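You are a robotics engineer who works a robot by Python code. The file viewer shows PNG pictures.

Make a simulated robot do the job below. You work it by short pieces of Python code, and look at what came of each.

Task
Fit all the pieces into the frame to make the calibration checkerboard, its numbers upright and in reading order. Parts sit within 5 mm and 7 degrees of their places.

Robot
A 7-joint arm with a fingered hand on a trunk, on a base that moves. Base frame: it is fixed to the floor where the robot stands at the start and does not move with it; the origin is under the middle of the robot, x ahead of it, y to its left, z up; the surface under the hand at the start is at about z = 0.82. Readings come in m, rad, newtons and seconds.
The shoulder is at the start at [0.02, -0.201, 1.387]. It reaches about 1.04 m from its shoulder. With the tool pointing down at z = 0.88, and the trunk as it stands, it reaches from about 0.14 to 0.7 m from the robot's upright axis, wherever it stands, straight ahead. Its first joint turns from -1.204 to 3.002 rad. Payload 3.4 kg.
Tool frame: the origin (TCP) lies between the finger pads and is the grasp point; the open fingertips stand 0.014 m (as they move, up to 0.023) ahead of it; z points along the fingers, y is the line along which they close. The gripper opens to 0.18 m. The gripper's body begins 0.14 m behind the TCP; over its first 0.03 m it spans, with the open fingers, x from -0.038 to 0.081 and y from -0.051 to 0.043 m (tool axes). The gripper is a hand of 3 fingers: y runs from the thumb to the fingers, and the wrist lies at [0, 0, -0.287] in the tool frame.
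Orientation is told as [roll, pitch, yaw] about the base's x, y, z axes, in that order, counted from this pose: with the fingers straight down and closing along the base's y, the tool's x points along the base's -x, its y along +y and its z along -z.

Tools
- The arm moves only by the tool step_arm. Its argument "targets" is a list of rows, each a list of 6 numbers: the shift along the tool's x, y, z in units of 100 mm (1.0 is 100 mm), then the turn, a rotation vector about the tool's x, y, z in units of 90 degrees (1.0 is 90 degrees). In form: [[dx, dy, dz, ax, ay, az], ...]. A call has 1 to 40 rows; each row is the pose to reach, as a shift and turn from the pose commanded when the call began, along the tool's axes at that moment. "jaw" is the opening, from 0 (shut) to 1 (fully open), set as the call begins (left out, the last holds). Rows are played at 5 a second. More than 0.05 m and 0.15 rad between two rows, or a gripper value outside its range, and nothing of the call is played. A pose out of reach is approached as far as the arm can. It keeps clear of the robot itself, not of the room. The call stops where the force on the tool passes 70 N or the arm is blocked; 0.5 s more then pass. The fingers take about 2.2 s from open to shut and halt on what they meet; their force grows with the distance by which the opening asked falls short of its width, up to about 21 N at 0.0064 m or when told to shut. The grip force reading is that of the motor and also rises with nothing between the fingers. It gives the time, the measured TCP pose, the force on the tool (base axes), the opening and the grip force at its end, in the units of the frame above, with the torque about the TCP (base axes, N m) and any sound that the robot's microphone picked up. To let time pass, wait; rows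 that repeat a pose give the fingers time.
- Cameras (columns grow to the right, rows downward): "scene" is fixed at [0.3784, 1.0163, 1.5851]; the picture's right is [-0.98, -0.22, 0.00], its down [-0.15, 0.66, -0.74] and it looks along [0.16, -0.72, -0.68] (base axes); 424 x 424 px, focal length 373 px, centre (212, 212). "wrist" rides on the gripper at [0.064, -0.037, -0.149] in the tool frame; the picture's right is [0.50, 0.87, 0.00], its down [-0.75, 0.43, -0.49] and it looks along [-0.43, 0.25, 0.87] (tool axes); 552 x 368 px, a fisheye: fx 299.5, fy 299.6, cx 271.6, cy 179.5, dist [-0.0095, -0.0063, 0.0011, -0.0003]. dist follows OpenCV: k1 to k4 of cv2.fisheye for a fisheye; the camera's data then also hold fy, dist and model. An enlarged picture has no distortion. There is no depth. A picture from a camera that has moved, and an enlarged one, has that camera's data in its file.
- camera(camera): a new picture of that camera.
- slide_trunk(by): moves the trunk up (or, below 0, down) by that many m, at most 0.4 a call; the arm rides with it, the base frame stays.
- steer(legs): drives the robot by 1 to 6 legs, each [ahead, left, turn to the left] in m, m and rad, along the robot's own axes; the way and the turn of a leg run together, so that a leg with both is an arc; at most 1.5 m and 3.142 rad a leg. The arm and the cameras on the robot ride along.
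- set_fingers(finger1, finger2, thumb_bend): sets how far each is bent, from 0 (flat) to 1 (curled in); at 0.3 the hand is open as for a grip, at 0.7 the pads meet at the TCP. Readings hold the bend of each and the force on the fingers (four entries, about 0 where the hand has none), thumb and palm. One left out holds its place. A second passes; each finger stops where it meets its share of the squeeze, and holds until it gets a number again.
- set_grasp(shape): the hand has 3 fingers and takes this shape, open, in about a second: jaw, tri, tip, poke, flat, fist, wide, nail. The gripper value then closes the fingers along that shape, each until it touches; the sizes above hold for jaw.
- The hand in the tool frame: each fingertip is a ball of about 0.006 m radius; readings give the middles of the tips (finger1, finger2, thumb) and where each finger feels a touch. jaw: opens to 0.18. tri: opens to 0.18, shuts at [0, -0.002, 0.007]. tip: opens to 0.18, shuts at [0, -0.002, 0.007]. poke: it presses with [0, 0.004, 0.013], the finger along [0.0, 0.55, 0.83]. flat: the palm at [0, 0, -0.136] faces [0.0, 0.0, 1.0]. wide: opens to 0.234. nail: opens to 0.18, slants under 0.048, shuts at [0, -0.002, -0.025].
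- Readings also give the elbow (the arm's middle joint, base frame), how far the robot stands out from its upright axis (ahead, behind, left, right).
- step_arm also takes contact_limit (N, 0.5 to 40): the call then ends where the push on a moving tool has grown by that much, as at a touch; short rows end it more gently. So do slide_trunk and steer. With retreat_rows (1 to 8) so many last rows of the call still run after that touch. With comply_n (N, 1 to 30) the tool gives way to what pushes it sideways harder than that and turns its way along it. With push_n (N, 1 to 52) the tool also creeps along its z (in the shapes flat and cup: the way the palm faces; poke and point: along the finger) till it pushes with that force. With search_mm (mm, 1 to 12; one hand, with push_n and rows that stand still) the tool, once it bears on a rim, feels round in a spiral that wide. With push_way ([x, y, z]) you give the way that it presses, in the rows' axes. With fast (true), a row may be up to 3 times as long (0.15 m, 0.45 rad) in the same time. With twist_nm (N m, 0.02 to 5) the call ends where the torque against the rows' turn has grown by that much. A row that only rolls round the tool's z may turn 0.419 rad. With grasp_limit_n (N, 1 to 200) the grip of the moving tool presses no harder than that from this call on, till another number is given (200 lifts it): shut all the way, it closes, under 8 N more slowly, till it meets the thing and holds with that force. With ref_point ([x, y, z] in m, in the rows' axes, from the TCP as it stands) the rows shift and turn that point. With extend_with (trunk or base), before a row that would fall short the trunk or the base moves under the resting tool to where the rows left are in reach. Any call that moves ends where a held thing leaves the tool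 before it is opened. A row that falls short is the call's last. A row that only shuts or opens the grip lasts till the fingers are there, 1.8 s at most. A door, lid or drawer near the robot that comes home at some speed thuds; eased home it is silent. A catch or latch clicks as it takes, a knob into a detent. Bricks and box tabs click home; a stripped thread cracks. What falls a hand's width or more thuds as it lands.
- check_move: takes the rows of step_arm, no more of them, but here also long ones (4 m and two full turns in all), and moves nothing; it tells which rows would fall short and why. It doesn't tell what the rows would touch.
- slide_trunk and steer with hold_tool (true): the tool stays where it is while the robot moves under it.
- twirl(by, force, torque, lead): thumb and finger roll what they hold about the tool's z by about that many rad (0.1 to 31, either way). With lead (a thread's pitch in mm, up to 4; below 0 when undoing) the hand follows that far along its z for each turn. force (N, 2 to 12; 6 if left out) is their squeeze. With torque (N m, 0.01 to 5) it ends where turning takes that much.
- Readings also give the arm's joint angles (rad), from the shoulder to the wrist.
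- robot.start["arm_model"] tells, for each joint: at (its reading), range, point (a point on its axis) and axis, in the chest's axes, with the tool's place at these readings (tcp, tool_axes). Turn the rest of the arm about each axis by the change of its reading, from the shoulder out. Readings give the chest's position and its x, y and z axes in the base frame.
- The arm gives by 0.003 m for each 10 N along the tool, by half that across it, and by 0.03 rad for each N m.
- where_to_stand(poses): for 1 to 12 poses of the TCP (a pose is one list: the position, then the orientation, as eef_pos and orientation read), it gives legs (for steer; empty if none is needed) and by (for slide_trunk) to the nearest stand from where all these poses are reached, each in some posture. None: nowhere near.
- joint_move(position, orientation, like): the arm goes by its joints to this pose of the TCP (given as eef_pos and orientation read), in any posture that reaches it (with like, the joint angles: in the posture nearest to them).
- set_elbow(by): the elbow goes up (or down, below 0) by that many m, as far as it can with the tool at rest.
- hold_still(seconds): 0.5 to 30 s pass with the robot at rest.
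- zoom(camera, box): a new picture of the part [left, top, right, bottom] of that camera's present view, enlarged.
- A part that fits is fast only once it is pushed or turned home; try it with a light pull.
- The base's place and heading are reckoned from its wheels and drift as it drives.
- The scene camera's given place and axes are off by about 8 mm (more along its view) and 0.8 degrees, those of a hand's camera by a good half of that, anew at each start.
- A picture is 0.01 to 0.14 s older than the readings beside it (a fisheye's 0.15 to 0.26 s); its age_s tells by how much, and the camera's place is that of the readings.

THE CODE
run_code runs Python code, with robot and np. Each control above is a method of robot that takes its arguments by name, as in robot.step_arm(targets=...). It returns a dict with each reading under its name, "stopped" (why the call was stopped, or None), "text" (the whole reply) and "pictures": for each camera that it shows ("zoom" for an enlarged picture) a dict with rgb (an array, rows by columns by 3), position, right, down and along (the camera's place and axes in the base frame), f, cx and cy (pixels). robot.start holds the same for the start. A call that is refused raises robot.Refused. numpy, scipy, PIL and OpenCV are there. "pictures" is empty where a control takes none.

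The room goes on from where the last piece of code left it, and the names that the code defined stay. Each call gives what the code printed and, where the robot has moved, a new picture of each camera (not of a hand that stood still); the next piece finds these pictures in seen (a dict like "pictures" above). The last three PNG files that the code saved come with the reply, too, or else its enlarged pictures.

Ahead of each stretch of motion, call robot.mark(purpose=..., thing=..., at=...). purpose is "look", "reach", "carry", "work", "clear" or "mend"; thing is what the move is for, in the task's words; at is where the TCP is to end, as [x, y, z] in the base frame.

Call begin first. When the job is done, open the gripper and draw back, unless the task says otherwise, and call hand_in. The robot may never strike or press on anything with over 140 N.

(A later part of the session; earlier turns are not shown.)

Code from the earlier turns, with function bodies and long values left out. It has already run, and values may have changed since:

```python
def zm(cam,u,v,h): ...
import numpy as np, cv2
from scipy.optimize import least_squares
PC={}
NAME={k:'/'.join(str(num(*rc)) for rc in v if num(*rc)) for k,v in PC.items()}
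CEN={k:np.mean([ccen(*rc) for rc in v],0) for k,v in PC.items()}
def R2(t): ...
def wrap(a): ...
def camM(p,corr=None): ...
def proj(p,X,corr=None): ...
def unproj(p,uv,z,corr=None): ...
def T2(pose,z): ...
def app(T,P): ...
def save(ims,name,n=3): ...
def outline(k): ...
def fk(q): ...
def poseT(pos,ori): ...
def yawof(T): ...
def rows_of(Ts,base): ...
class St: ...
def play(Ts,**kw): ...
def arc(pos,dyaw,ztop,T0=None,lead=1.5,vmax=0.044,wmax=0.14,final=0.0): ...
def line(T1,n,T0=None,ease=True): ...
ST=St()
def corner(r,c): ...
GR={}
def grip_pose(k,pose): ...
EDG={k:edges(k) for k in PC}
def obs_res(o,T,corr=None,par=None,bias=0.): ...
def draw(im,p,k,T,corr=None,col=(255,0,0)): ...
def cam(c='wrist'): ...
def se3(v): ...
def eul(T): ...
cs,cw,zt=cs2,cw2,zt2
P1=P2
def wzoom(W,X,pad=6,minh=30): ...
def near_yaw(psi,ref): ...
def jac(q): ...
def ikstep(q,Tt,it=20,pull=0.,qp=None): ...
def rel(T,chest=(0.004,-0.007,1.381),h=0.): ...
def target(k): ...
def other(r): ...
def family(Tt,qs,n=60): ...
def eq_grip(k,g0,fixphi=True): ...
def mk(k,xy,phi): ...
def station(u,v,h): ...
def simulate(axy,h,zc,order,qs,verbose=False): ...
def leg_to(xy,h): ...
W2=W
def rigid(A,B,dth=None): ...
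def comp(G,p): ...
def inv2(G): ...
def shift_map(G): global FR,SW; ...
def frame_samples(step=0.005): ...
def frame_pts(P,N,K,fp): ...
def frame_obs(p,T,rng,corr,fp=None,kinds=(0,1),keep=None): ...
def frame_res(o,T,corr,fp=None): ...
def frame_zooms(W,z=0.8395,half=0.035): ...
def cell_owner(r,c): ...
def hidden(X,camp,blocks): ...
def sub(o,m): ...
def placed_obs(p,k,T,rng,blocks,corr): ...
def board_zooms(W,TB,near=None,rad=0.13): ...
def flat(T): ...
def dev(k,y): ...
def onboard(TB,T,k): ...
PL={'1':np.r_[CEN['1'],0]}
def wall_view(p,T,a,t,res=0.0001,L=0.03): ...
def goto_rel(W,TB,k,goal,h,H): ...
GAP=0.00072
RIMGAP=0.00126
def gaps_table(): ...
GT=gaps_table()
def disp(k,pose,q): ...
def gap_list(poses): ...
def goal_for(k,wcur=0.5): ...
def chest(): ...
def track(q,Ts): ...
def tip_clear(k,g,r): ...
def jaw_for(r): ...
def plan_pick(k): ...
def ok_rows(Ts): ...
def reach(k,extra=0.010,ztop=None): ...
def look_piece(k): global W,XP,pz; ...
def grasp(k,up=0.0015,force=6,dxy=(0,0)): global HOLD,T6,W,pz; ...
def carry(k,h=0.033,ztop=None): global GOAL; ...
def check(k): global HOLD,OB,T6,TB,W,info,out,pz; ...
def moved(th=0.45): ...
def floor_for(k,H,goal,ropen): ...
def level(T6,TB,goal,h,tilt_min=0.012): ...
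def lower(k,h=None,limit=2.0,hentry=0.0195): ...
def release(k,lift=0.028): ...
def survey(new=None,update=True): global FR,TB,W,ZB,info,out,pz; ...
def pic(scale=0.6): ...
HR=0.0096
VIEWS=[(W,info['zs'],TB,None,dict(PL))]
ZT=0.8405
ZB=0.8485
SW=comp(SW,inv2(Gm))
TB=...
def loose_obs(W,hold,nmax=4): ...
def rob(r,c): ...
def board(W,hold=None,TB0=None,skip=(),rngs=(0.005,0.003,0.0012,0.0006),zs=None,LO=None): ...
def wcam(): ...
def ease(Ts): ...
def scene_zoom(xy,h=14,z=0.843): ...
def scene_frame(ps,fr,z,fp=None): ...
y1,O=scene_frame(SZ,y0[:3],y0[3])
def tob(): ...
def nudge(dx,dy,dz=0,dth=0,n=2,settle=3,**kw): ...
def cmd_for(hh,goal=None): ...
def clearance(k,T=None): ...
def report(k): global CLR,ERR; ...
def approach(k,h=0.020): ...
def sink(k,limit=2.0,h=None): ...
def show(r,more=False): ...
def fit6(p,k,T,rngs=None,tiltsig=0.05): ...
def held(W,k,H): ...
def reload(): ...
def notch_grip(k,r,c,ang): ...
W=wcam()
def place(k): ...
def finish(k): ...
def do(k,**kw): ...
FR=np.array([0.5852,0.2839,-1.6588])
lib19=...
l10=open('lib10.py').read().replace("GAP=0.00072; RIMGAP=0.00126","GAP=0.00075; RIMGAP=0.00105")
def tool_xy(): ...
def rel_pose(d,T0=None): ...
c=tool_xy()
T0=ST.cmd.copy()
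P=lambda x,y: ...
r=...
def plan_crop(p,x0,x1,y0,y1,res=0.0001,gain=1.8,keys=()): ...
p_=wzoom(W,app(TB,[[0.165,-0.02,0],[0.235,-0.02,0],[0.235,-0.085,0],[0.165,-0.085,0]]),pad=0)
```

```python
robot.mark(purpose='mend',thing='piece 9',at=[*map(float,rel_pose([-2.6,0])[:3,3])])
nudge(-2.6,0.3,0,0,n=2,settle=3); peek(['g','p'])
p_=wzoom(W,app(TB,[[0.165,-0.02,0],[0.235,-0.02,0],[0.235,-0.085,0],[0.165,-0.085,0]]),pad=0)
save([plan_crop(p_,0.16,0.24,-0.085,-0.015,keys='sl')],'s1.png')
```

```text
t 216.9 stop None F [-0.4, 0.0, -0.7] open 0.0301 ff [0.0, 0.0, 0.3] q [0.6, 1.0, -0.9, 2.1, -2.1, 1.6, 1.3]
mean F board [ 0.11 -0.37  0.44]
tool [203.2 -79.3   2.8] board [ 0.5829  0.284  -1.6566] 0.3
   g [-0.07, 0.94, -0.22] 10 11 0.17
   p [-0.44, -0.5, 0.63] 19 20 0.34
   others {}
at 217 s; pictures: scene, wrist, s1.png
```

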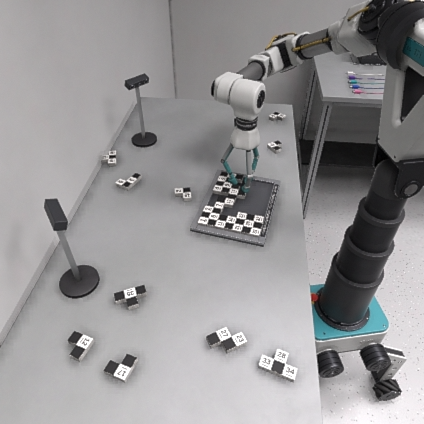

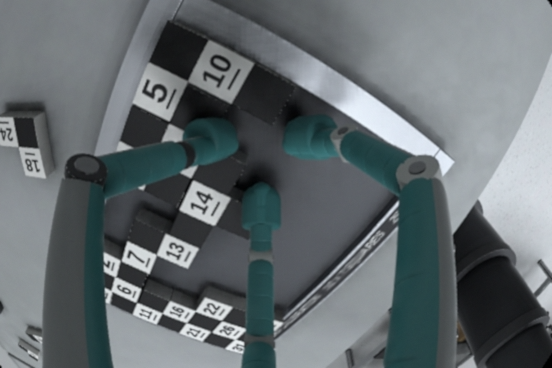

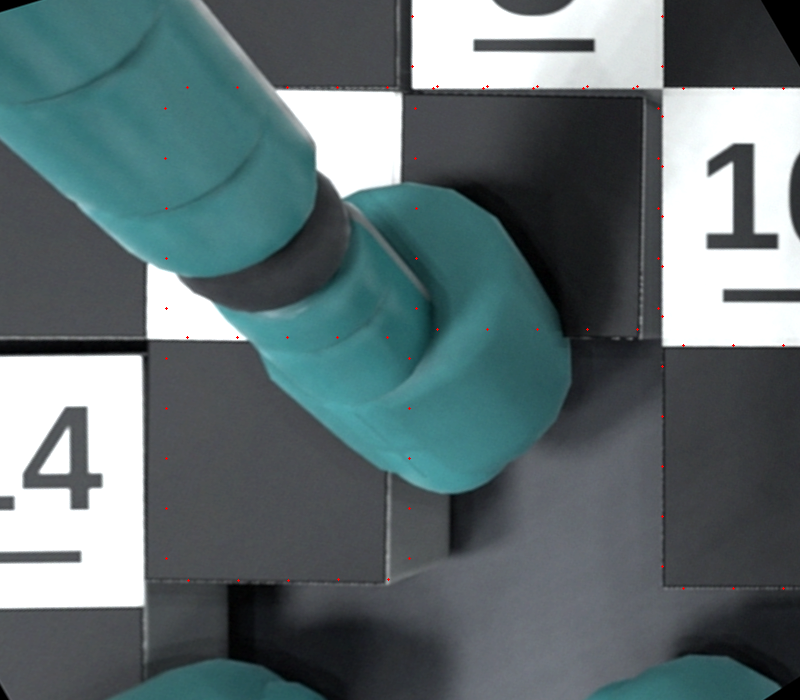

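```python
PL['s']=np.r_[CEN['s']+[-0.0006,0.00135],np.radians(-1.0)]
T1=rel_pose([1.5,-2,20]); robot.mark(purpose='clear',thing='piece 9',at=[*map(float,T1[:3,3])])
r=play(line(T1,3)); peek(['s']); remap()
print(do('q')); pic()
```

```text
tool [204.4 -81.2  21.2] board [ 0.5829  0.2837 -1.6571] 0.32
   s [2.41, -4.41, 6.5] 1 0 9.0
   others {}
reach 25/30 turn -8 then 23 margins [1.27, 0.41, 0.89, 0.19, 0.8, 0.23, 1.64] tip clear 0.1557
t 222.9 stop None F [0.1, 0.0, 0.2] open 0.0513 ff [0.0, 0.0, 0.1] q [0.6, 2.1, -1.7, 1.7, -1.1, 0.6, -0.1]
seen [-3.9  0.8] 0.02 z 0.8411 68 0.31
t 225.9 stop None F [0.7, 0.1, 0.7] open 0.0269 ff [4.7, 6.1, 5.4] q [0.6, 2.1, -1.7, 1.7, -1.1, 0.6, -0.1]
grip off [-1.2  1.3] top below TCP 3.8 tilt 0.3 62 0.08
goal [0.34 0.14 0.1 ] least gap 0.07
t 229.4 stop stopped in row 16: the held thing left the tool; the commanded pose is now the measured one F [-0.7, -0.1, -0.1] open 0.0039 ff [0.0, 0.0, 0.1] q [0.4, 1.2, -0.7, 2.3, -1.9, 1.6, 1.1]
slip [-0.0, -0.0, 0.0, -0.0, 0.0, -0.0] held 11 9.0 board [ 0.5883  0.2833 -1.6719] 0.8539 243 0.35 ON BOARD [32.05, 0.09, 51.23, -0.07, -0.52, -0.93] moved {'m': [1.32, 0.45, 0.49], 'l': [2.07, 0.69, 0.99]}
carry check
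at 229 s; pictures: scene, wrist, s1.png
```

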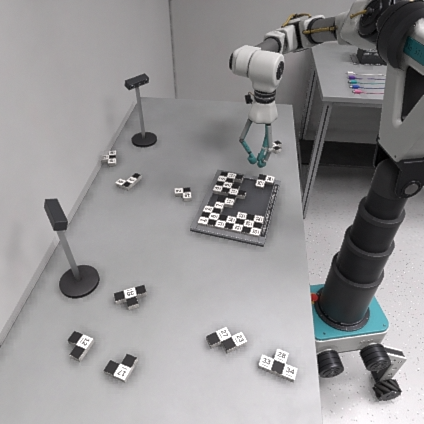

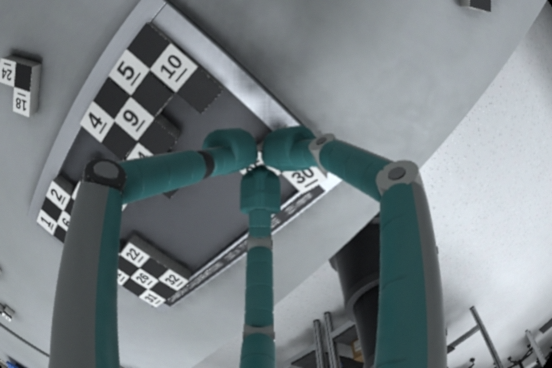

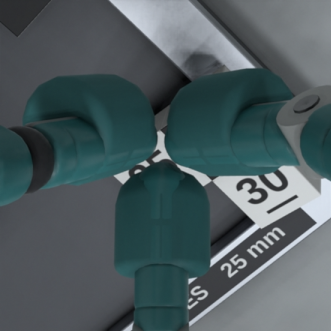

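```python
print(ST.r['text'][-600:]); VIEWS.pop()
W=wcam(); TB,out,info=board(W,None); print(flat(TB),TB[2,3],info['e'],moved())
c=app(TB,[0.24,-0.145,0]); ps=scene_zoom(c,22); p_=wzoom(W,app(TB,[[0.19,-0.1,0],[0.28,-0.1,0],[0.28,-0.19,0],[0.19,-0.19,0]]),pad=0)
save([p_['rgb'],cv2.resize(ps['rgb'],(552,552),interpolation=cv2.INTER_CUBIC)],'s1.png')
```

```text
s: [[0.0084, 0.0042, 0.0076], [-0.0078, 0.0047, 0.0083], [-0.0001, -0.0087, 0.0069]]
joint angles: [0.447, 1.22, -0.663, 2.321, -1.941, 1.644, 1.107]
elbow: [0.3749, -0.3129, 1.1834]
joints allow a turn about the tool's z of: [2.094, -4.014]
trunk travel left (down, up): [-0.415, 0.127]
robot x, y, heading: [0.0834, 0.1714, 0.338]
stands out: [0.398, 0.288, 0.261, 0.644]
chest position: [0.0899, 0.1673, 1.3088]
chest axes: [[0.9427, 0.3336, -0.0111], [-0.3335, 0.9427, 0.0054], [0.0123, -0.0014, 0.9999]]
stopped in row 16: the held thing left the tool; the commanded pose is now the measured one
[ 0.5883505   0.28331249 -1.67202372] 0.8539207576785778 0.34305373305637527 {'m': [1.31, 0.43, 0.53], 'l': [2.07, 0.71, 0.98]}
at 229 s; pictures: s1.png
```

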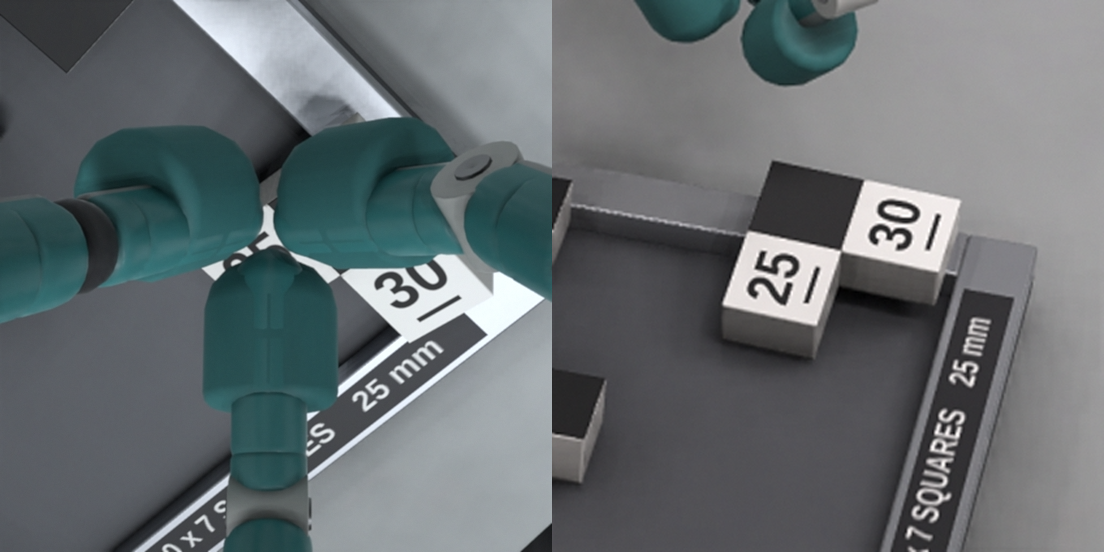

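```python
uv=(np.array([(772,161),(960,198),(942,274),(841,249),(816,329),(723,305)],float)-[552,0]+.5)*424/552-.5
Pm=np.array([corner(4,10),corner(6,10),corner(6,9),corner(5,9),corner(5,8),corner(4,8)])-CEN['q']
TS=T2(y1,y1[3]+HR); T0=TS@T2(np.r_[CEN['q']+[0.007,-0.022],0],0.006)
s=least_squares(lambda v:np.r_[(proj(ps,app(T0@se3(v),Pm),cs)-uv).ravel(),(app(np.linalg.inv(TS)@T0@se3(v),np.r_[Pm[4],-0.0175])[2]+0.0175)*3e3],np.zeros(6),x_scale=[1e-3]*3+[.03]*3)
Dq=np.linalg.inv(TS)@T0@se3(s.x); print(onboard(np.eye(4),Dq,'q'),np.abs(s.fun).max())
Tq=T2(FR,ZB)@Dq
def tool_on(k,Tp,up,ref):
    g=GR[k]; best=None
    for n in range(3):
        T=Tp@poseT([g[0],g[1],up],[0,0,g[2]+np.pi/2+n*2*np.pi/3]); d=abs(wrap(yawof(T)-ref))
        if best is None or d<best[0]: best=(d,T)
    return best[1]
T1=tool_on('q',Tq,0.028,yawof(ST.cmd)); print(T1[:3,3],eul(T1),ST.cmd[:3,3],eul(ST.cmd))
Ts=ease(line(T1,5)); ok_rows(Ts)
robot.mark(purpose='mend',thing='piece 25/30',at=[*map(float,tool_on('q',Tq,0.001,yawof(ST.cmd))[:3,3])])
r=play(Ts,jaw=jaw_for(0.0305)); show(r)
W=wcam(); pz=wzoom(W,app(Tq,outline('q')),pad=16)
best=None
for dx in(-3,0,3):
    for dy in(-3,0,3):
        T6,o,e=fit6(pz,'q',Tq@se3([dx*1e-3,dy*1e-3,0,0,0,0]),tiltsig=0.2); sc=np.sum(np.abs(obs_res(o,T6,cw,bias=.27))<.5) if len(o['P']) else 0
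        if best is None or sc>best[0]: best=(sc,T6,e)
sc,Tq,e=best; print(sc,e)
W['LO']=[l for l in loose_obs(W,('q',Tq))]; TB,out,info=board(W,('q',Tq)); print(flat(TB),TB[2,3],info['e'],moved(),onboard(TB,Tq,'q'))
save([draw(pz['rgb'].copy(),pz,'q',Tq,cw)],'s1.png')
```

```text
[  8.78 -22.73   6.24   0.35 -13.27  -2.26] 2.422657599067179
[0.42508021 0.06002186 0.88525062] [0.05512828 0.22518281 1.7131221 ] [0.4481 0.0303 0.9081] [-1.000e-03 -1.000e-03  1.727e+00]
t 232.1 stop None F [-0.2, -0.3, -0.5] open 0.047 ff [0.0, 0.0, 0.1] q [0.7, 0.9, -1.0, 2.3, -2.0, 1.9, 1.4]
85 0.11385839999033621
[ 0.58453999  0.28429531 -1.65750132] 0.8496924210771907 0.35801257253335467 {} [  9.81 -22.28   5.81   0.53 -13.04  -2.54]
at 232 s; pictures: scene, wrist, s1.png
```

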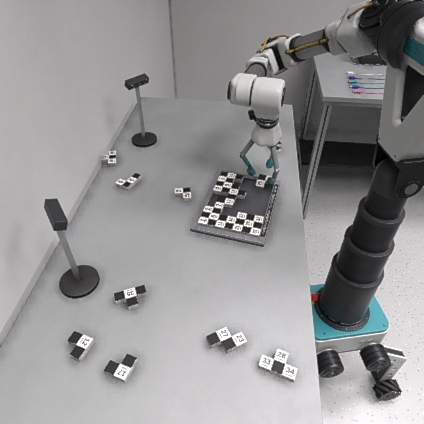

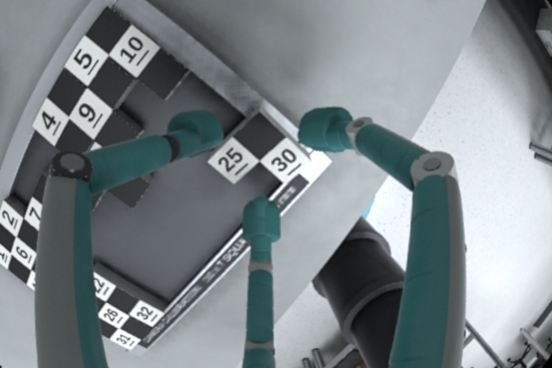

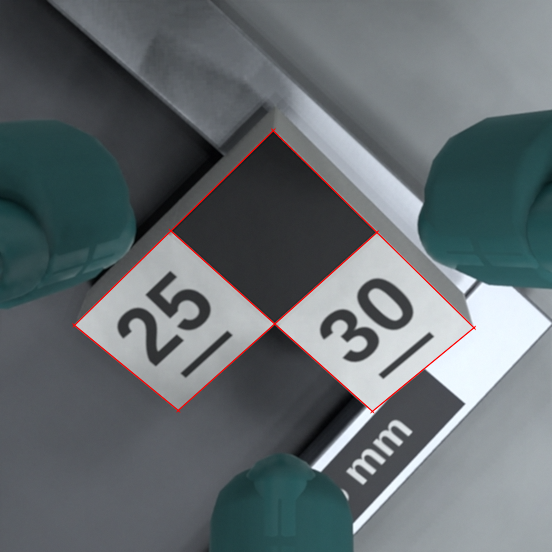

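```python
l10=open('lib10.py').read().replace("up=0.0025,force=7","up=0.0012,force=7").replace("and e<0.8 and 0<g[2]<0.0045","and e<0.8 and -0.002<g[2]<0.003 and T6[2,2]>0.998"); open('lib10.py','w').write(l10); reload()
k='q'; Tw=tool_on(k,Tq,0.001,yawof(ST.cmd)); T1=np.eye(4); T1[:3,:3]=Tw[:3,:3]@W['tool'][:3,:3].T@ST.cmd[:3,:3]; T1[:3,3]=Tw[:3,3]
Ts=line(T1,4); ok_rows(Ts); robot.mark(purpose='mend',thing='piece 25/30',at=[*map(float,T1[:3,3])])
r=play(Ts); show(r)
r=play([ST.cmd.copy()],jaw=0.0,grasp_limit_n=7); show(r)
W=wcam(); pz=wzoom(W,app(Tq,outline(k)),pad=12); best=None
for dx in(-2,0,2):
    for dy in(-2,0,2):
        T6,o,e=fit6(pz,k,Tq@se3([dx*1e-3,dy*1e-3,0,0,0,0]),tiltsig=0.2); sc=np.sum(np.abs(obs_res(o,T6,cw,bias=.27))<.5) if len(o['P']) else 0
        if best is None or sc>best[0]: best=(sc,T6,e)
sc,T6,e=best; HOLD=np.linalg.inv(W['tool'])@T6; g=np.linalg.inv(HOLD)[:3,3]; print(sc,e,((g[:2]-GR[k][:2])*1e3).round(1),'depth',round(g[2]*1e3,1),'tilt in hand',np.degrees(np.arccos(-HOLD[2,2])).round(1))
save([cv2.resize(draw(pz['rgb'].copy(),pz,'q',T6,cw),None,fx=.7,fy=.7)],'s1.png')
```

```text
t 233.3 stop None F [0.3, 0.8, -0.3] open 0.047 ff [0.0, 0.0, 0.0] q [0.8, 1.0, -1.1, 2.2, -2.1, 1.8, 1.3]
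t 234.6 stop None F [-1.2, -0.3, -0.6] open 0.0278 ff [5.8, 6.5, 6.7] q [0.8, 1.0, -1.1, 2.2, -2.1, 1.8, 1.3]
62 0.07914096254520774 [-0.5 -1.3] depth 0.4 tilt in hand 0.7
at 235 s; pictures: scene, wrist, s1.png
```

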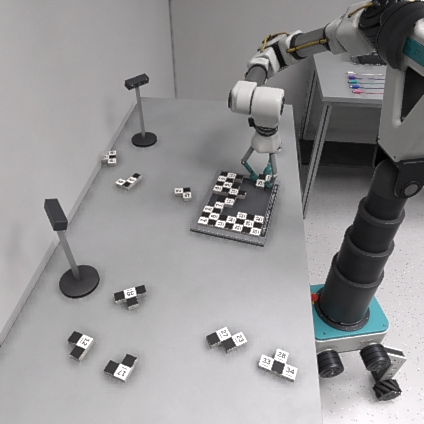

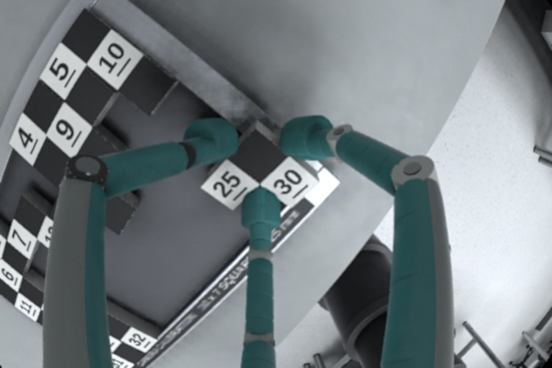

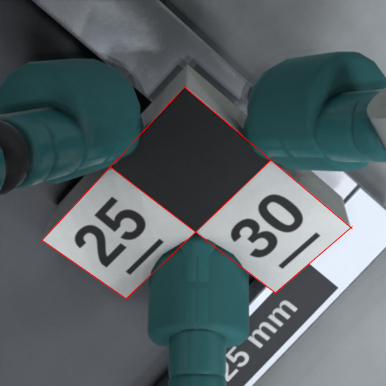

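```python
GOAL,mg=goal_for('q'); print(dev('q',GOAL)); GOAL=np.r_[CEN['q']+[0.0003,0.0001],0]
Tw=TB@T2(GOAL,0.015)@np.linalg.inv(HOLD); T1=poseT(Tw[:3,3],[0,0,yawof(Tw)-yawof(W['tool'])+yawof(ST.cmd)]); T0=ST.cmd.copy()
Ts=line(T1,8)
for i,T in enumerate(Ts): u=(i+1)/8; T[2,3]+=0.014*np.sin(np.pi*u**0.7)
ok_rows(Ts); robot.mark(purpose='carry',thing='piece 25/30',at=[*map(float,T1[:3,3]-[0,0,0.011])])
r=play(ease(Ts)); show(r); check('q'); g=report('q')
if not aligned('q',g): approach('q',h=0.0105)
pic()
```

```text
[0.34 0.14 0.1 ]
t 237.0 stop None F [0.1, 0.2, 0.6] open 0.0274 ff [5.8, 6.8, 5.9] q [0.7, 1.2, -1.0, 2.3, -2.0, 1.5, 1.2]
slip [-0.3, -0.4, 0.0, 12.3, -1.2, -8.7] held 64 0.06 board [ 0.585   0.2837 -1.657 ] 0.8483 598 0.34 ON BOARD [-0.56, -0.97, 15.57, 0.96, -0.3, -0.56] moved {}
   ERR [-0.86, -1.07, -0.56] h 15.57 gaps {'R': (1.35, 'rim')} pri [0.2, -1.5, -0.5] []
t 238.2 stop None F [0.5, 0.0, -0.1] open 0.0274 ff [5.6, 6.9, 6.1] q [0.7, 1.2, -1.0, 2.2, -2.0, 1.5, 1.2]
slip [-0.0, -0.0, -0.0, -0.6, 0.4, 0.1] held 64 0.04 board [ 0.5861  0.2842 -1.6573] 0.8484 609 0.28 ON BOARD [0.92, -0.87, 10.66, -0.36, 0.05, -0.02] moved {}
   ERR [0.62, -0.97, -0.02] h 10.66 gaps {'R': (0.13, 'rim')} pri [0.2, -1.1, -0.8] []
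at 238 s; pictures: scene, wrist, s1.png
```

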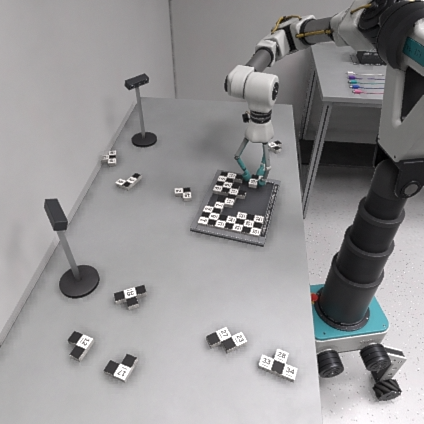

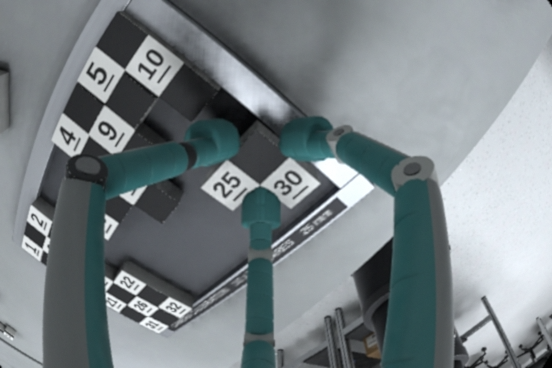

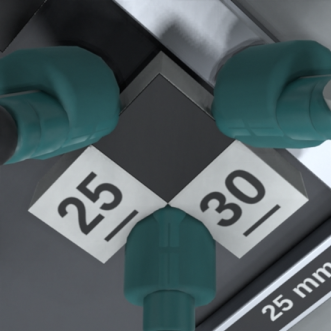

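```python
robot.mark(purpose='carry',thing='piece 25/30',at=[*map(float,ST.cmd[:3,3]-[0,0,0.007])])
nudge(-0.9,1.2,-0.5,0,n=1,settle=3); check('q'); g=report('q')
if g>0.35 and abs(ERR[1])<0.7: print(finish('q'))
pic()
```

```text
t 239.1 stop None F [0.4, -0.1, 0.1] open 0.0274 ff [6.0, 7.5, 5.8] q [0.7, 1.2, -1.0, 2.2, -2.0, 1.5, 1.2]
mean F board [-0.19  0.22 -0.65]
slip [-0.2, -0.1, -0.0, 1.1, -0.8, -16.0] held 63 0.05 board [ 0.5855  0.2838 -1.6569] 0.8494 603 0.35 ON BOARD [-0.68, 0.75, 9.39, -0.26, -0.01, -0.91] moved {}
   ERR [-0.98, 0.65, -0.91] h 9.39 gaps {'R': (1.41, 'rim')} pri [0.5, -0.7, -0.5] []
sink to 3.3 t 240.2 stop None F [1.0, -0.1, 0.1] open 0.0279 ff [6.6, 7.6, 6.1] q [0.5, 1.1, -0.9, 2.2, -2.0, 1.6, 1.2]
slip [0.2, 0.1, 0.2, -9.5, -10.1, 22.3] held 63 0.05 board [ 0.5852  0.2841 -1.6574] 0.8487 595 0.29 ON BOARD [-0.09, 1.26, 4.55, -0.9, -0.54, 0.38] moved {}
   ERR [-0.39, 1.16, 0.38] h 4.55 gaps {'R': (0.84, 'rim')} pri [1.2, -0.4, -1.3] []
sink check
at 240 s; pictures: scene, wrist, s1.png
```

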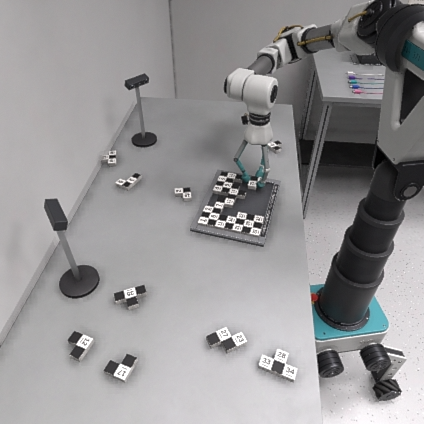

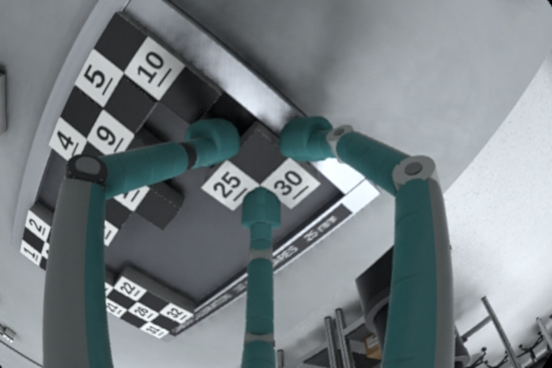

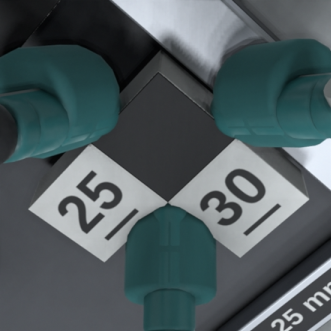

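```python
nudge(0.3,-1.1,-0.8,0,n=1,settle=3); check('q'); g=report('q')
if g>0.15 and abs(ERR[1])<0.8: print(release('q')); remap()
pic()
```

```text
t 241.0 stop None F [0.4, -0.4, -0.5] open 0.0279 ff [6.4, 7.7, 5.9] q [0.5, 1.1, -0.9, 2.2, -2.0, 1.6, 1.2]
mean F board [ 0.1   0.16 -0.19]
slip [0.0, -0.1, 0.0, 1.0, 1.0, -4.2] held 61 0.05 board [ 0.5857  0.2836 -1.659 ] 0.8496 606 0.32 ON BOARD [-0.1, 0.0, 2.85, -0.76, -0.51, 0.14] moved {}
   ERR [-0.4, -0.1, 0.14] h 2.85 gaps {'R': (0.97, 'rim')} pri [0.7, -0.3, -1.2] []
t 243.4 stop None F [-0.3, 0.6, 0.4] open 0.0407 ff [0.1, 0.0, 0.0] q [0.4, 1.1, -0.8, 2.2, -2.1, 1.6, 1.1]
board [ 0.5853  0.2834 -1.6578] 0.8499 608 0.3 moved {}
RESTS q [0.14, 0.04, 0.36] 69 0.07 6D [0.14, 0.03, 0.0, 0.09, -0.07, 0.34] 0.07 match 0.44
True
at 243 s; pictures: scene, wrist, s1.png
```

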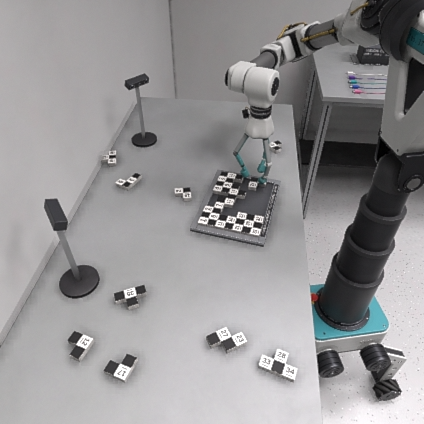

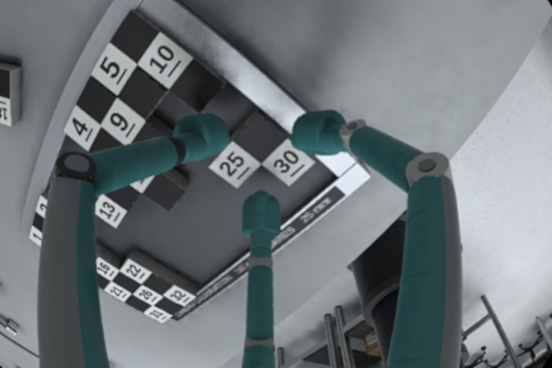

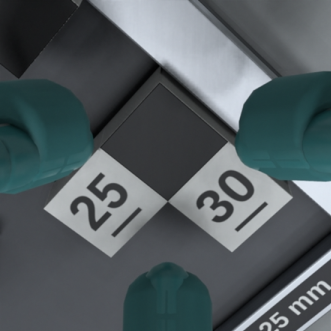

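```python
rot_grip('o',-7); print(dev('s',PL['s']))
print(do('o')); pic()
```

```text
[-0.63  1.33 -0.96]
reach 29 turn 164 then -139 margins [1.32, 0.54, 1.51, 0.15, 0.71, 0.16, 0.8] tip clear 0.3382
t 249.5 stop None F [-0.1, -1.1, -0.9] open 0.0541 ff [0.1, 0.0, 0.0] q [0.2, 1.9, -1.0, 2.2, -1.8, 0.7, -2.1]
seen [-2.7  4.5] -0.13 z 0.8405 66 0.3
t 252.3 stop None F [0.2, -0.3, -0.3] open 0.0304 ff [5.5, 5.5, 5.5] q [0.1, 1.9, -1.0, 2.2, -1.9, 0.7, -2.1]
grip off [ 0.1 -2. ] top below TCP 0.1 tilt 0.9 62 0.05
goal [ 0.16 -0.11  0.44] least gap 0.07
t 257.8 stop None F [-0.6, 0.5, 0.3] open 0.0299 ff [5.5, 5.4, 8.2] q [0.5, 0.9, -0.8, 2.3, -2.1, 1.8, 0.8]
slip [-0.5, 0.6, 0.2, 11.7, -6.2, 7.8] held 58 0.09 board [ 0.5864  0.2842 -1.6595] 0.8487 517 0.2 ON BOARD [0.5, -1.06, 34.66, -0.42, 0.8, 0.87] moved {}
   ERR [0.34, -0.95, 0.43] h 34.66 gaps {'R': (0.65, 'q')} pri [1.0, -0.6, -0.9] []
t 259.1 stop None F [0.6, -0.2, -0.2] open 0.0299 ff [5.6, 5.6, 8.2] q [0.5, 0.9, -0.8, 2.2, -2.2, 1.8, 0.8]
slip [-0.3, 0.0, -0.1, 6.8, -5.4, -20.9] held 63 0.11 board [ 0.5862  0.285  -1.657 ] 0.8483 482 0.22 ON BOARD [0.28, -0.34, 19.8, 0.08, -0.5, -0.7] moved {}
   ERR [0.12, -0.23, -1.14] h 19.8 gaps {'R': (0.04, 'q')} pri [0.4, -1.3, -0.3] []
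t 260.0 stop None F [0.5, -1.0, -0.1] open 0.0299 ff [5.7, 5.7, 8.2] q [0.5, 0.9, -0.8, 2.2, -2.2, 1.8, 0.8]
slip [-0.0, 0.0, -0.1, -0.4, -0.6, 0.3] held 63 0.1 board [ 0.5866  0.2848 -1.6578] 0.8493 477 0.22 ON BOARD [0.07, -0.34, 19.3, 0.04, -0.65, 0.33] moved {}
   ERR [-0.09, -0.23, -0.11] h 19.3 gaps {'R': (0.72, 'q')} pri [0.8, -0.1, -1.1] []
sink to 0.6 t 261.7 stop None F [-0.5, 0.7, 0.3] open 0.0303 ff [5.9, 5.0, 8.3] q [0.5, 0.9, -0.9, 2.2, -2.2, 1.8, 0.8]
slip [0.1, 0.2, 0.1, -8.7, -2.2, 24.6] held 59 0.1 board [ 0.5864  0.2848 -1.6576] 0.8469 332 0.22 ON BOARD [0.14, 0.03, 2.64, -0.44, -0.71, 1.78] moved {}
   ERR [-0.02, 0.14, 1.34] h 2.64 gaps {'R': (0.78, 'q')} pri [-0.2, -0.5, 0.7] []
sink check
at 262 s; pictures: scene, wrist, s1.png
```

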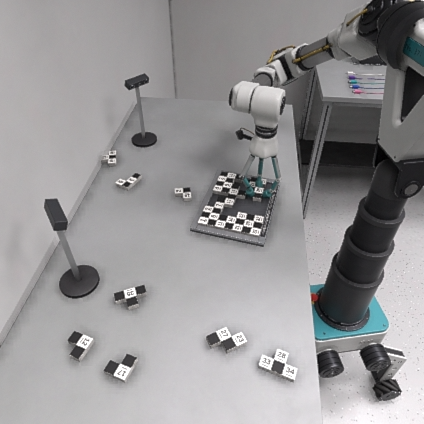

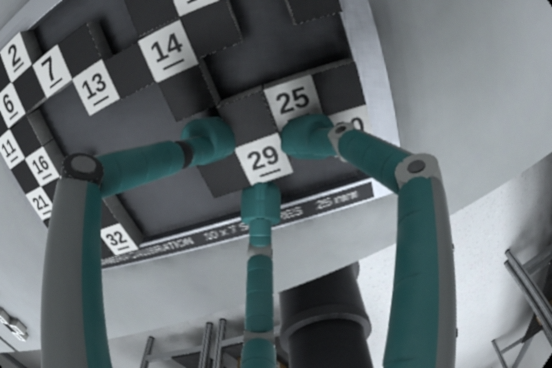

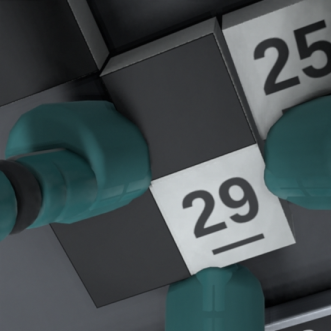

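```python
nudge(0,-0.1,-1.0,-1.0,n=1,settle=2); check('o'); g=report('o')
if abs(ERR[1])<0.8 and abs(ERR[0])<0.9: print(release('o')); remap()
print({k:dev(k,v).tolist() for k,v in PL.items()}); pic()
```

```text
t 262.3 stop None F [-0.3, 0.0, 1.1] open 0.0305 ff [5.9, 5.3, 8.4] q [0.5, 0.9, -0.9, 2.2, -2.2, 1.8, 0.8]
mean F board [ 0.62 -0.44  0.71]
slip [0.1, -0.1, 0.2, 4.5, 13.9, -3.2] held 53 0.1 board [ 0.587   0.284  -1.6622] 0.8491 341 0.22 ON BOARD [0.28, 0.12, -0.03, -0.26, 0.08, 0.76] moved {}
   ERR [0.12, 0.23, 0.32] h -0.03 gaps {'R': (0.71, 'q')} pri [0.2, -0.1, -0.8] []
t 264.9 stop None F [-0.2, -0.3, 0.3] open 0.0453 ff [0.0, 0.1, 0.1] q [0.5, 0.9, -0.8, 2.3, -2.1, 1.8, 0.8]
board [ 0.5862  0.2849 -1.6577] 0.8493 494 0.2 moved {}
RESTS o [0.42, 0.23, 0.44] 66 0.18 6D [0.42, 0.2, -0.09, -0.07, 0.41, 0.36] 0.1 match 0.53
True
{'1': [-0.3, 0.9, 0.17], 'p': [-0.49, -0.43, 0.55], 'n': [-0.66, -0.39, -0.02], 'r': [0.35, 0.17, -0.41], 'm': [0.33, 0.74, 1.22], 't': [0.16, -0.2, 0.47], 'f': [-0.34, 1.02, -0.15], 'h': [-0.13, 0.11, 0.59], 'l': [0.83, 0.87, -0.04], 'g': [-0.04, 0.92, -0.2], 's': [-0.63, 1.33, -0.96], 'q': [0.15, 0.03, 0.35], 'o': [0.42, 0.23, 0.44]}
at 265 s; pictures: scene, wrist, s1.png
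```

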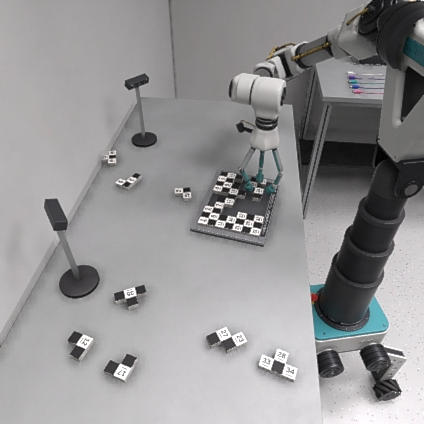

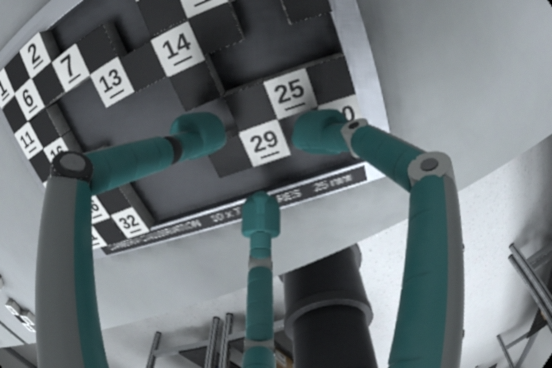

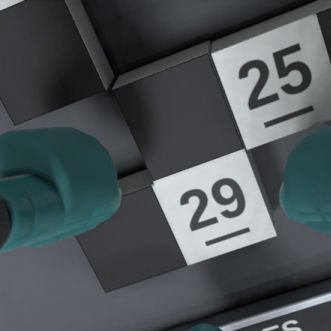

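```python
def room(k):
    """play of piece k in its hole along x and y (mm), from the placed pieces and the rim"""
    lo=[-9,-9];hi=[9,9]; who={}
    for A,B,n,q in GT:
        if k not in(A,B): continue
        o=B if A==k else A
        if o is not None and o not in PL: continue
        s=n*(1 if A==k else -1); g=((RIMGAP if o is None else GAP)+(s@disp(o,PL[o],q) if o else 0))*1e3; ax_=int(abs(s[1])>.5)
        if s[ax_]>0 and g<hi[ax_]: hi[ax_]=g; who['RU'[ax_]]=o
        if s[ax_]<0 and -g>lo[ax_]: lo[ax_]=-g; who['LD'[ax_]]=o
    return 'x %.2f..%.2f y %.2f..%.2f'%(lo[0],hi[0],lo[1],hi[1]),who
for k in PC:
    if k not in PL: print(k,NAME[k],room(k))
xa,dy,d,m=plan_pick('j'); print(xa,np.degrees([dy,d]),m.round(2),ST.r['chest position'],ST.r['elbow'])
A=arc([*xa,ZT+0.028],dy,ZT+0.05); xb,_=grip_pose('j',target('j')); T1=A[-1].copy(); T1[2,3]=ZT
B=arc([*xb,ZB+0.03],d,ZB+0.05,T1)
print(robot.check_move(targets=rows_of(A[::3]+[A[-1],T1]+B[::3]+[B[-1]],ST.cmd))['text'])
```

```text
j 3/8 ('x -0.84..0.61 y -0.43..1.05', {'U': None, 'L': 'h', 'D': 'h', 'R': 'g'})
a 12 ('x -0.26..0.67 y 0.37..0.56', {'U': 'h', 'L': 'r', 'R': 'h', 'D': 'm'})
k 15/19/20 ('x -0.96..1.05 y -0.37..1.60', {'U': 's', 'L': 'p', 'R': None, 'D': 'o'})
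b 17 ('x -0.57..9.00 y -9.00..0.82', {'U': 'h', 'L': 'm'})
i 18/24 ('x -9.00..0.31 y -0.56..0.04', {'U': 'p', 'R': 'p', 'D': 'o'})
d 23/27 ('x 0.49..9.00 y -1.05..9.00', {'L': 'm', 'D': None})
e 28/33/34 ('x -9.00..1.14 y -1.05..0.76', {'R': 'o', 'U': 'o', 'D': None})
c 35 ('x -0.18..0.93 y -1.05..0.60', {'U': 'q', 'L': 'o', 'R': 'q', 'D': None})
[0.8532338  0.14764361] [-96.27862014 191.81599947] [1.7  0.78 1.56 0.23 0.42 0.17 1.57] [0.0914, 0.1686, 1.308] [0.4105, -0.2381, 1.106]
every row is in reach
fingertips at the last pose, as now bent (base frame): [[0.586, 0.156, 0.873], [0.549, 0.125, 0.873], [0.541, 0.172, 0.873]]
at 265 s; pictures: scene, wrist
```

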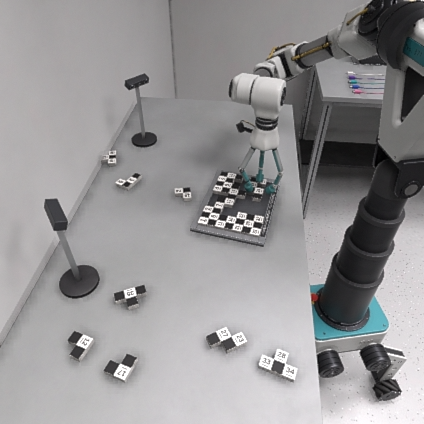

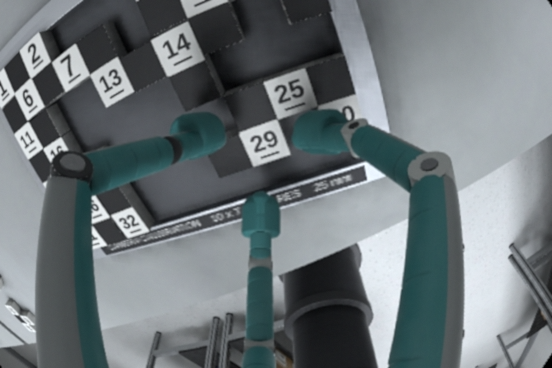

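```python
print(do('j')); pic()
```

```text
reach 3/8 turn -96 then 192 margins [1.7, 0.78, 1.56, 0.23, 0.42, 0.17, 1.57] tip clear 0.0835
t 270.0 stop None F [0.1, -0.2, 0.8] open 0.0523 ff [0.0, 0.0, 0.0] q [1.1, 0.4, -0.7, 0.6, -2.3, 1.6, 1.5]
seen [-3.4 -1.6] -0.15 z 0.8405 79 0.33
t 272.8 stop None F [-0.1, -0.3, -0.1] open 0.0287 ff [2.4, 3.0, 4.0] q [1.1, 0.4, -0.7, 0.6, -2.3, 1.6, 1.5]
grip off [ 1.5 -0.1] top below TCP 2.5 tilt 0.3 83 0.12
goal [-0.03  0.23  0.01] least gap 0.07
t 280.1 stop None F [0.0, -0.2, -0.2] open 0.0265 ff [3.5, 5.9, 9.3] q [0.9, 0.9, -1.1, 1.9, -2.0, 1.7, -1.0]
slip [-0.7, -0.7, 0.2, 27.3, -31.7, -22.0] held 82 0.14 board [ 0.5855  0.2881 -1.6551] 0.8484 653 0.28 ON BOARD [2.91, -0.56, 34.81, 1.49, -1.65, -1.35] moved {}
   ERR [2.94, -0.79, -1.36] h 34.81 gaps {'U': (0.29, 'rim'), 'L': (3.38, 'h'), 'D': (0.04, 'h'), 'R': (-2.9, 'g')} pri [-0.4, -0.1, -1.9] ['i']
t 281.4 stop None F [-0.1, 0.0, 0.8] open 0.0278 ff [3.8, 6.1, 10.1] q [0.9, 0.9, -1.1, 1.9, -2.0, 1.6, -1.1]
slip [0.2, 0.2, 0.5, -15.4, 14.3, 1.1] held 83 0.14 board [ 0.5853  0.2872 -1.6575] 0.8488 648 0.28 ON BOARD [-0.71, 1.02, 20.05, -0.82, 0.94, 0.05] moved {}
   ERR [-0.68, 0.79, 0.04] h 20.05 gaps {'U': (0.18, 'rim'), 'L': (-0.04, 'h'), 'D': (1.28, 'h'), 'R': (1.49, 'g')} pri [-0.2, -0.3, -1.1] ['i']
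t 282.3 stop None F [-0.6, -0.7, -0.9] open 0.0278 ff [3.8, 6.1, 10.1] q [0.9, 0.9, -1.1, 1.9, -2.0, 1.6, -1.1]
slip [0.0, -0.0, -0.1, -0.6, 0.1, -0.1] held 80 0.13 board [ 0.5861  0.2872 -1.6579] 0.8485 634 0.25 ON BOARD [0.1, -0.63, 20.26, -0.13, 0.2, 0.05] moved {}
   ERR [0.13, -0.86, 0.04] h 20.26 gaps {'U': (1.68, 'rim'), 'L': (0.93, 'h'), 'D': (-0.21, 'h'), 'R': (0.52, 'g')} pri [-0.5, -0.4, -0.1] ['i']
t 283.2 stop None F [-0.2, -0.7, -0.8] open 0.0278 ff [3.8, 6.1, 10.1] q [0.9, 0.9, -1.1, 1.9, -2.0, 1.6, -1.1]
slip [-0.0, 0.0, 0.0, 0.2, 0.2, 0.0] held 83 0.15 board [ 0.5859  0.287  -1.6578] 0.849 646 0.24 ON BOARD [-0.37, 0.36, 19.99, -0.14, 0.2, 0.04] moved {}
   ERR [-0.34, 0.13, 0.03] h 19.99 gaps {'U': (0.69, 'rim'), 'L': (0.45, 'h'), 'D': (0.77, 'h'), 'R': (1.0, 'g')} pri [-0.9, 0.4, -0.9] ['i']
sink to 12.1 t 284.2 stop None F [-0.1, 0.1, -0.5] open 0.0278 ff [3.9, 6.1, 10.1] q [0.9, 0.9, -1.1, 1.9, -2.0, 1.6, -1.1]
slip [-0.0, 0.0, 0.0, 0.3, -0.3, 0.1] held 88 0.13 board [ 0.5857  0.2866 -1.6581] 0.8468 637 0.26 ON BOARD [-0.75, 0.6, 14.29, -0.12, 0.17, 0.05] moved {}
   ERR [-0.72, 0.37, 0.04] h 14.29 gaps {'U': (0.45, 'rim'), 'L': (0.09, 'h'), 'D': (1.01, 'h'), 'R': (1.36, 'g')} pri [-0.1, 0.2, 1.2] ['i']
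t 286.5 stop None F [0.4, 0.0, 0.3] open 0.039 ff [0.0, 0.0, 0.0] q [1.0, 0.9, -1.1, 1.9, -2.0, 1.6, -1.1]
board [ 0.5854  0.2861 -1.6575] 0.8507 650 0.3 moved {'h': [-0.37, -0.61, 0.01]}
RESTS j [0.44, -0.29, -0.51] 37 0.06 6D [0.49, -0.3, -0.16, 0.16, -0.4, -0.49] 0.03 match 0.59
done
at 287 s; pictures: scene, wrist, s1.png
```

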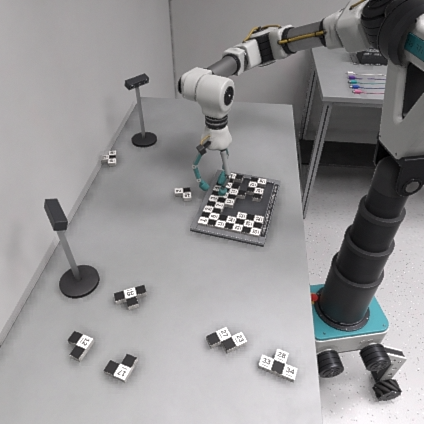

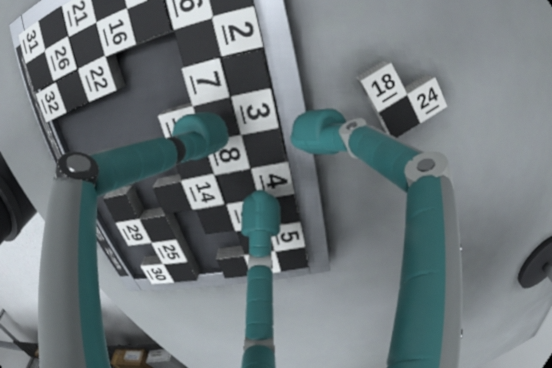

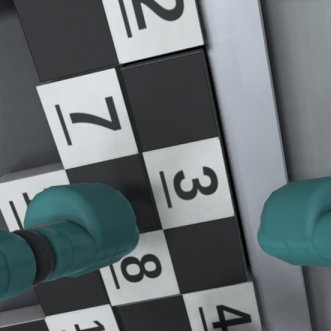

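```python
def to_robot(p): return np.r_[comp(inv2(SW),np.r_[p[0],p[1],0])[:2],p[2]]
SWn=comp(y1[:3],inv2(FR)); print(SW,SWn); SW=SWn
S=cam('scene'); Dz=zm('scene',138,110,45)
base=unproj(S,(144,139),0.836,cs); print('post base',to_robot(base))
# head of the post from the earlier wrist view and the scene view
Wp=W2; im=cv2.resize(Wp['rgb'][250:368,0:118],None,fx=4,fy=4,interpolation=cv2.INTER_CUBIC)
save([Dz['rgb'],im],'s1.png')
print(P1['k'],np.degrees(P1['k'][2]),grip_pose('k',P1['k']),np.degrees(yawof(ST.cmd)),ST.r['joint angles'])
```

```text
[-0.00430144  0.00247142  0.01116655] [-0.00310208 -0.00320272  0.00962655]
post base [ 0.88625293 -0.11308881  0.836     ]
[ 0.96327295  0.01872045 -1.21075873] -69.37136548368316 (array([0.96303898, 0.01863238]), np.float64(-1.21075873429462)) -137.48803366501002 [0.951, 0.881, -1.147, 1.868, -1.95, 1.588, -1.077]
at 287 s; pictures: s1.png
```

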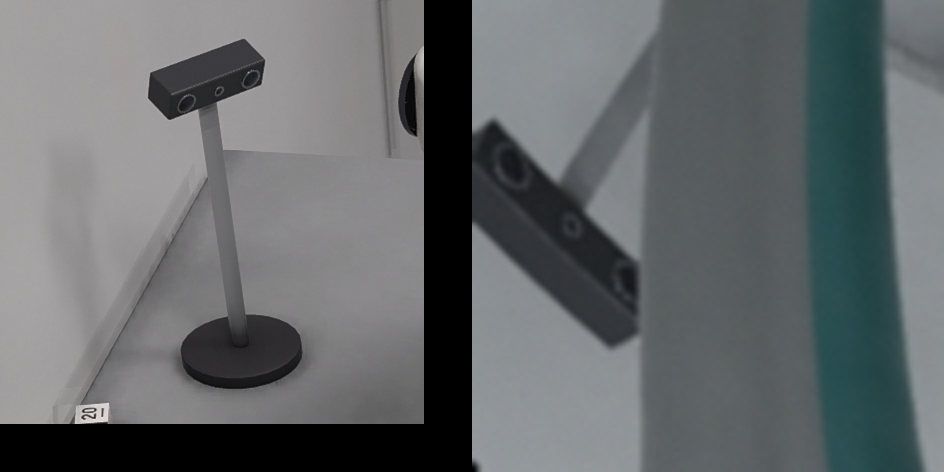

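```python
def tri(a,b):
    (p1,d1),(p2,d2)=a,b; t=np.linalg.lstsq(np.c_[d1,-d2],p2-p1,rcond=None)[0]; return (p1+d1*t[0]+p2+d2*t[1])/2,np.linalg.norm(p1+d1*t[0]-p2-d2*t[1])
def ray2(p,uv,corr,f=lambda x:x):
    a=f(camM(p,corr)[1]); b=f(unproj(p,uv,0.9,corr)); return a,(b-a)/np.linalg.norm(b-a)
for nm,us,uw in (('mid',(219,91),(571,224)),('lensA',(186,103),(625,283)),('lensB',(252,79),(512,163)),('cornerA',(160,92),(611,348))):
    print(nm,*[np.round(v,3) for v in tri(ray2(Dz,us,cs,to_robot),ray2(W2,((uw[0]-472)/4-.4,250+uw[1]/4-.4),cw))])
for uv in ((149,72),(245,40),(265,60),(160,92)): print([to_robot(unproj(Dz,uv,z,cs)).round(3) for z in (1.07,1.08)])
def plan_arm(axy,h,zc,Ts,q):
    out=[]
    for T in Ts: q,e=ikstep(q,rel(T,(axy[0]+0.006,axy[1],zc),h),10); out.append(q)
    return out
xa,pa=grip_pose('k',P1['k']); q=np.array(ST.r['joint angles']); T1=poseT([0.70,0.10,0.90],[0,0,np.radians(-100)])
q=plan_arm((0.083,0.171),0.338,1.302,line(T1,6),q)[-1]
for u in np.linspace(0,1,8): q=plan_arm((0.083+0.027*u,0.171-0.006*u),0.338+0.61*u,1.302,[T1],q)[-1]
print(q.round(2))
for q in plan_arm((0.11,0.165),0.95,1.302,line(poseT([*xa,0.842],[0,0,pa]),6,T1),q)[3:]:
    T,P,A_=fk(q); C=np.eye(4);C[:2,:2]=R2(0.95);C[:3,3]=[0.116,0.165,1.302]; print(q.round(2),app(C,P[[3,4,5]]).round(3).tolist(),(C[:3,:3]@A_[5]).round(2))
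```

```text
mid [ 0.879 -0.119  1.048] 0.001
lensA [ 0.895 -0.096  1.049] 0.003
lensB [ 0.862 -0.143  1.048] 0.001
cornerA [ 0.911 -0.092  1.063] 0.014
[array([ 0.917, -0.091,  1.07 ]), array([ 0.907, -0.069,  1.08 ])]
[array([ 0.869, -0.157,  1.07 ]), array([ 0.86 , -0.134,  1.08 ])]
[array([ 0.844, -0.127,  1.07 ]), array([ 0.835, -0.105,  1.08 ])]
[array([ 0.897, -0.062,  1.07 ]), array([ 0.888, -0.041,  1.08 ])]
[ 0.75  1.82 -1.25  1.88 -1.53  1.06 -1.93]
[ 0.77  1.56 -1.26  1.1  -1.34  1.14 -2.92] [[0.615, -0.13, 1.286], [0.725, -0.114, 1.245], [0.895, 0.04, 1.144]] [-0.42  0.91  0.  ]
[ 0.81  1.43 -1.24  0.8  -1.34  1.2  -3.2 ] [[0.63, -0.096, 1.254], [0.743, -0.098, 1.22], [0.944, 0.025, 1.134]] [-0.26  0.97  0.  ]
[ 0.84  1.36 -1.23  0.65 -1.35  1.24 -3.32] [[0.637, -0.075, 1.239], [0.75, -0.087, 1.209], [0.963, 0.019, 1.129]] [-0.18  0.98  0.  ]
at 287 s; pictures: none, as the robot has not moved
```

```python
xa,pa=grip_pose('k',P1['k'])
Ts=arc([0.70,0.10,0.90],np.radians(-30),0.90); ok_rows(Ts)
robot.mark(purpose='reach',thing='piece 15/19/20',at=[*map(float,xa),0.842])
r=play(Ts,jaw=jaw_for(0.031)); show(r)
lg=leg_to([0.11,0.165],0.95); print(lg)
r=other(robot.steer(legs=[lg],hold_tool=True)); show(r,True)
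```

```text
t 288.7 stop None F [-0.2, 0.1, -0.9] open 0.0477 ff [0.0, 0.0, 0.1] q [1.0, 0.9, -1.1, 1.5, -1.9, 1.6, -0.9]
[0.017927937641883697, -0.021462181976904027, 0.6119999999999999]
t 294.2 stop None F [0.2, 1.1, -0.7] open 0.0477 ff [0.1, 0.0, 0.1] q [0.6, 1.8, -1.2, 1.9, -1.5, 1.0, -0.7]
time_s: 294.2
eef_pos: [0.7009, 0.1013, 0.8996]
orientation: [-0.01, -0.001, -2.921]
ft_force: [0.2, 1.1, -0.7]
moment: [-0.01, -0.02, -0.01]
opening: 0.0477
grip_force: 0.1
shape: jaw
bend: [0.59, 0.59, 0.6]
finger forces: [0.1, 0.0, 0.0, 0.0, 0.1, 0.0]
fingertips: [[0.0265, 0.0161, 0.0072], [-0.0278, 0.0153, 0.0064], [-0.0003, -0.0315, 0.0087]]
joint angles: [0.614, 1.829, -1.157, 1.902, -1.531, 0.993, -0.726]
elbow: [0.5798, -0.1762, 1.3791]
trunk travel left (down, up): [-0.423, 0.119]
robot x, y, heading: [0.1096, 0.1676, 0.953]
stands out: [0.387, 0.264, 0.253, 0.664]
chest position: [0.1181, 0.164, 1.3173]
chest axes: [[0.5805, 0.8142, -0.0098], [-0.8142, 0.5806, 0.0064], [0.0109, 0.0043, 0.9999]]
at 294 s; pictures: scene, wrist
```

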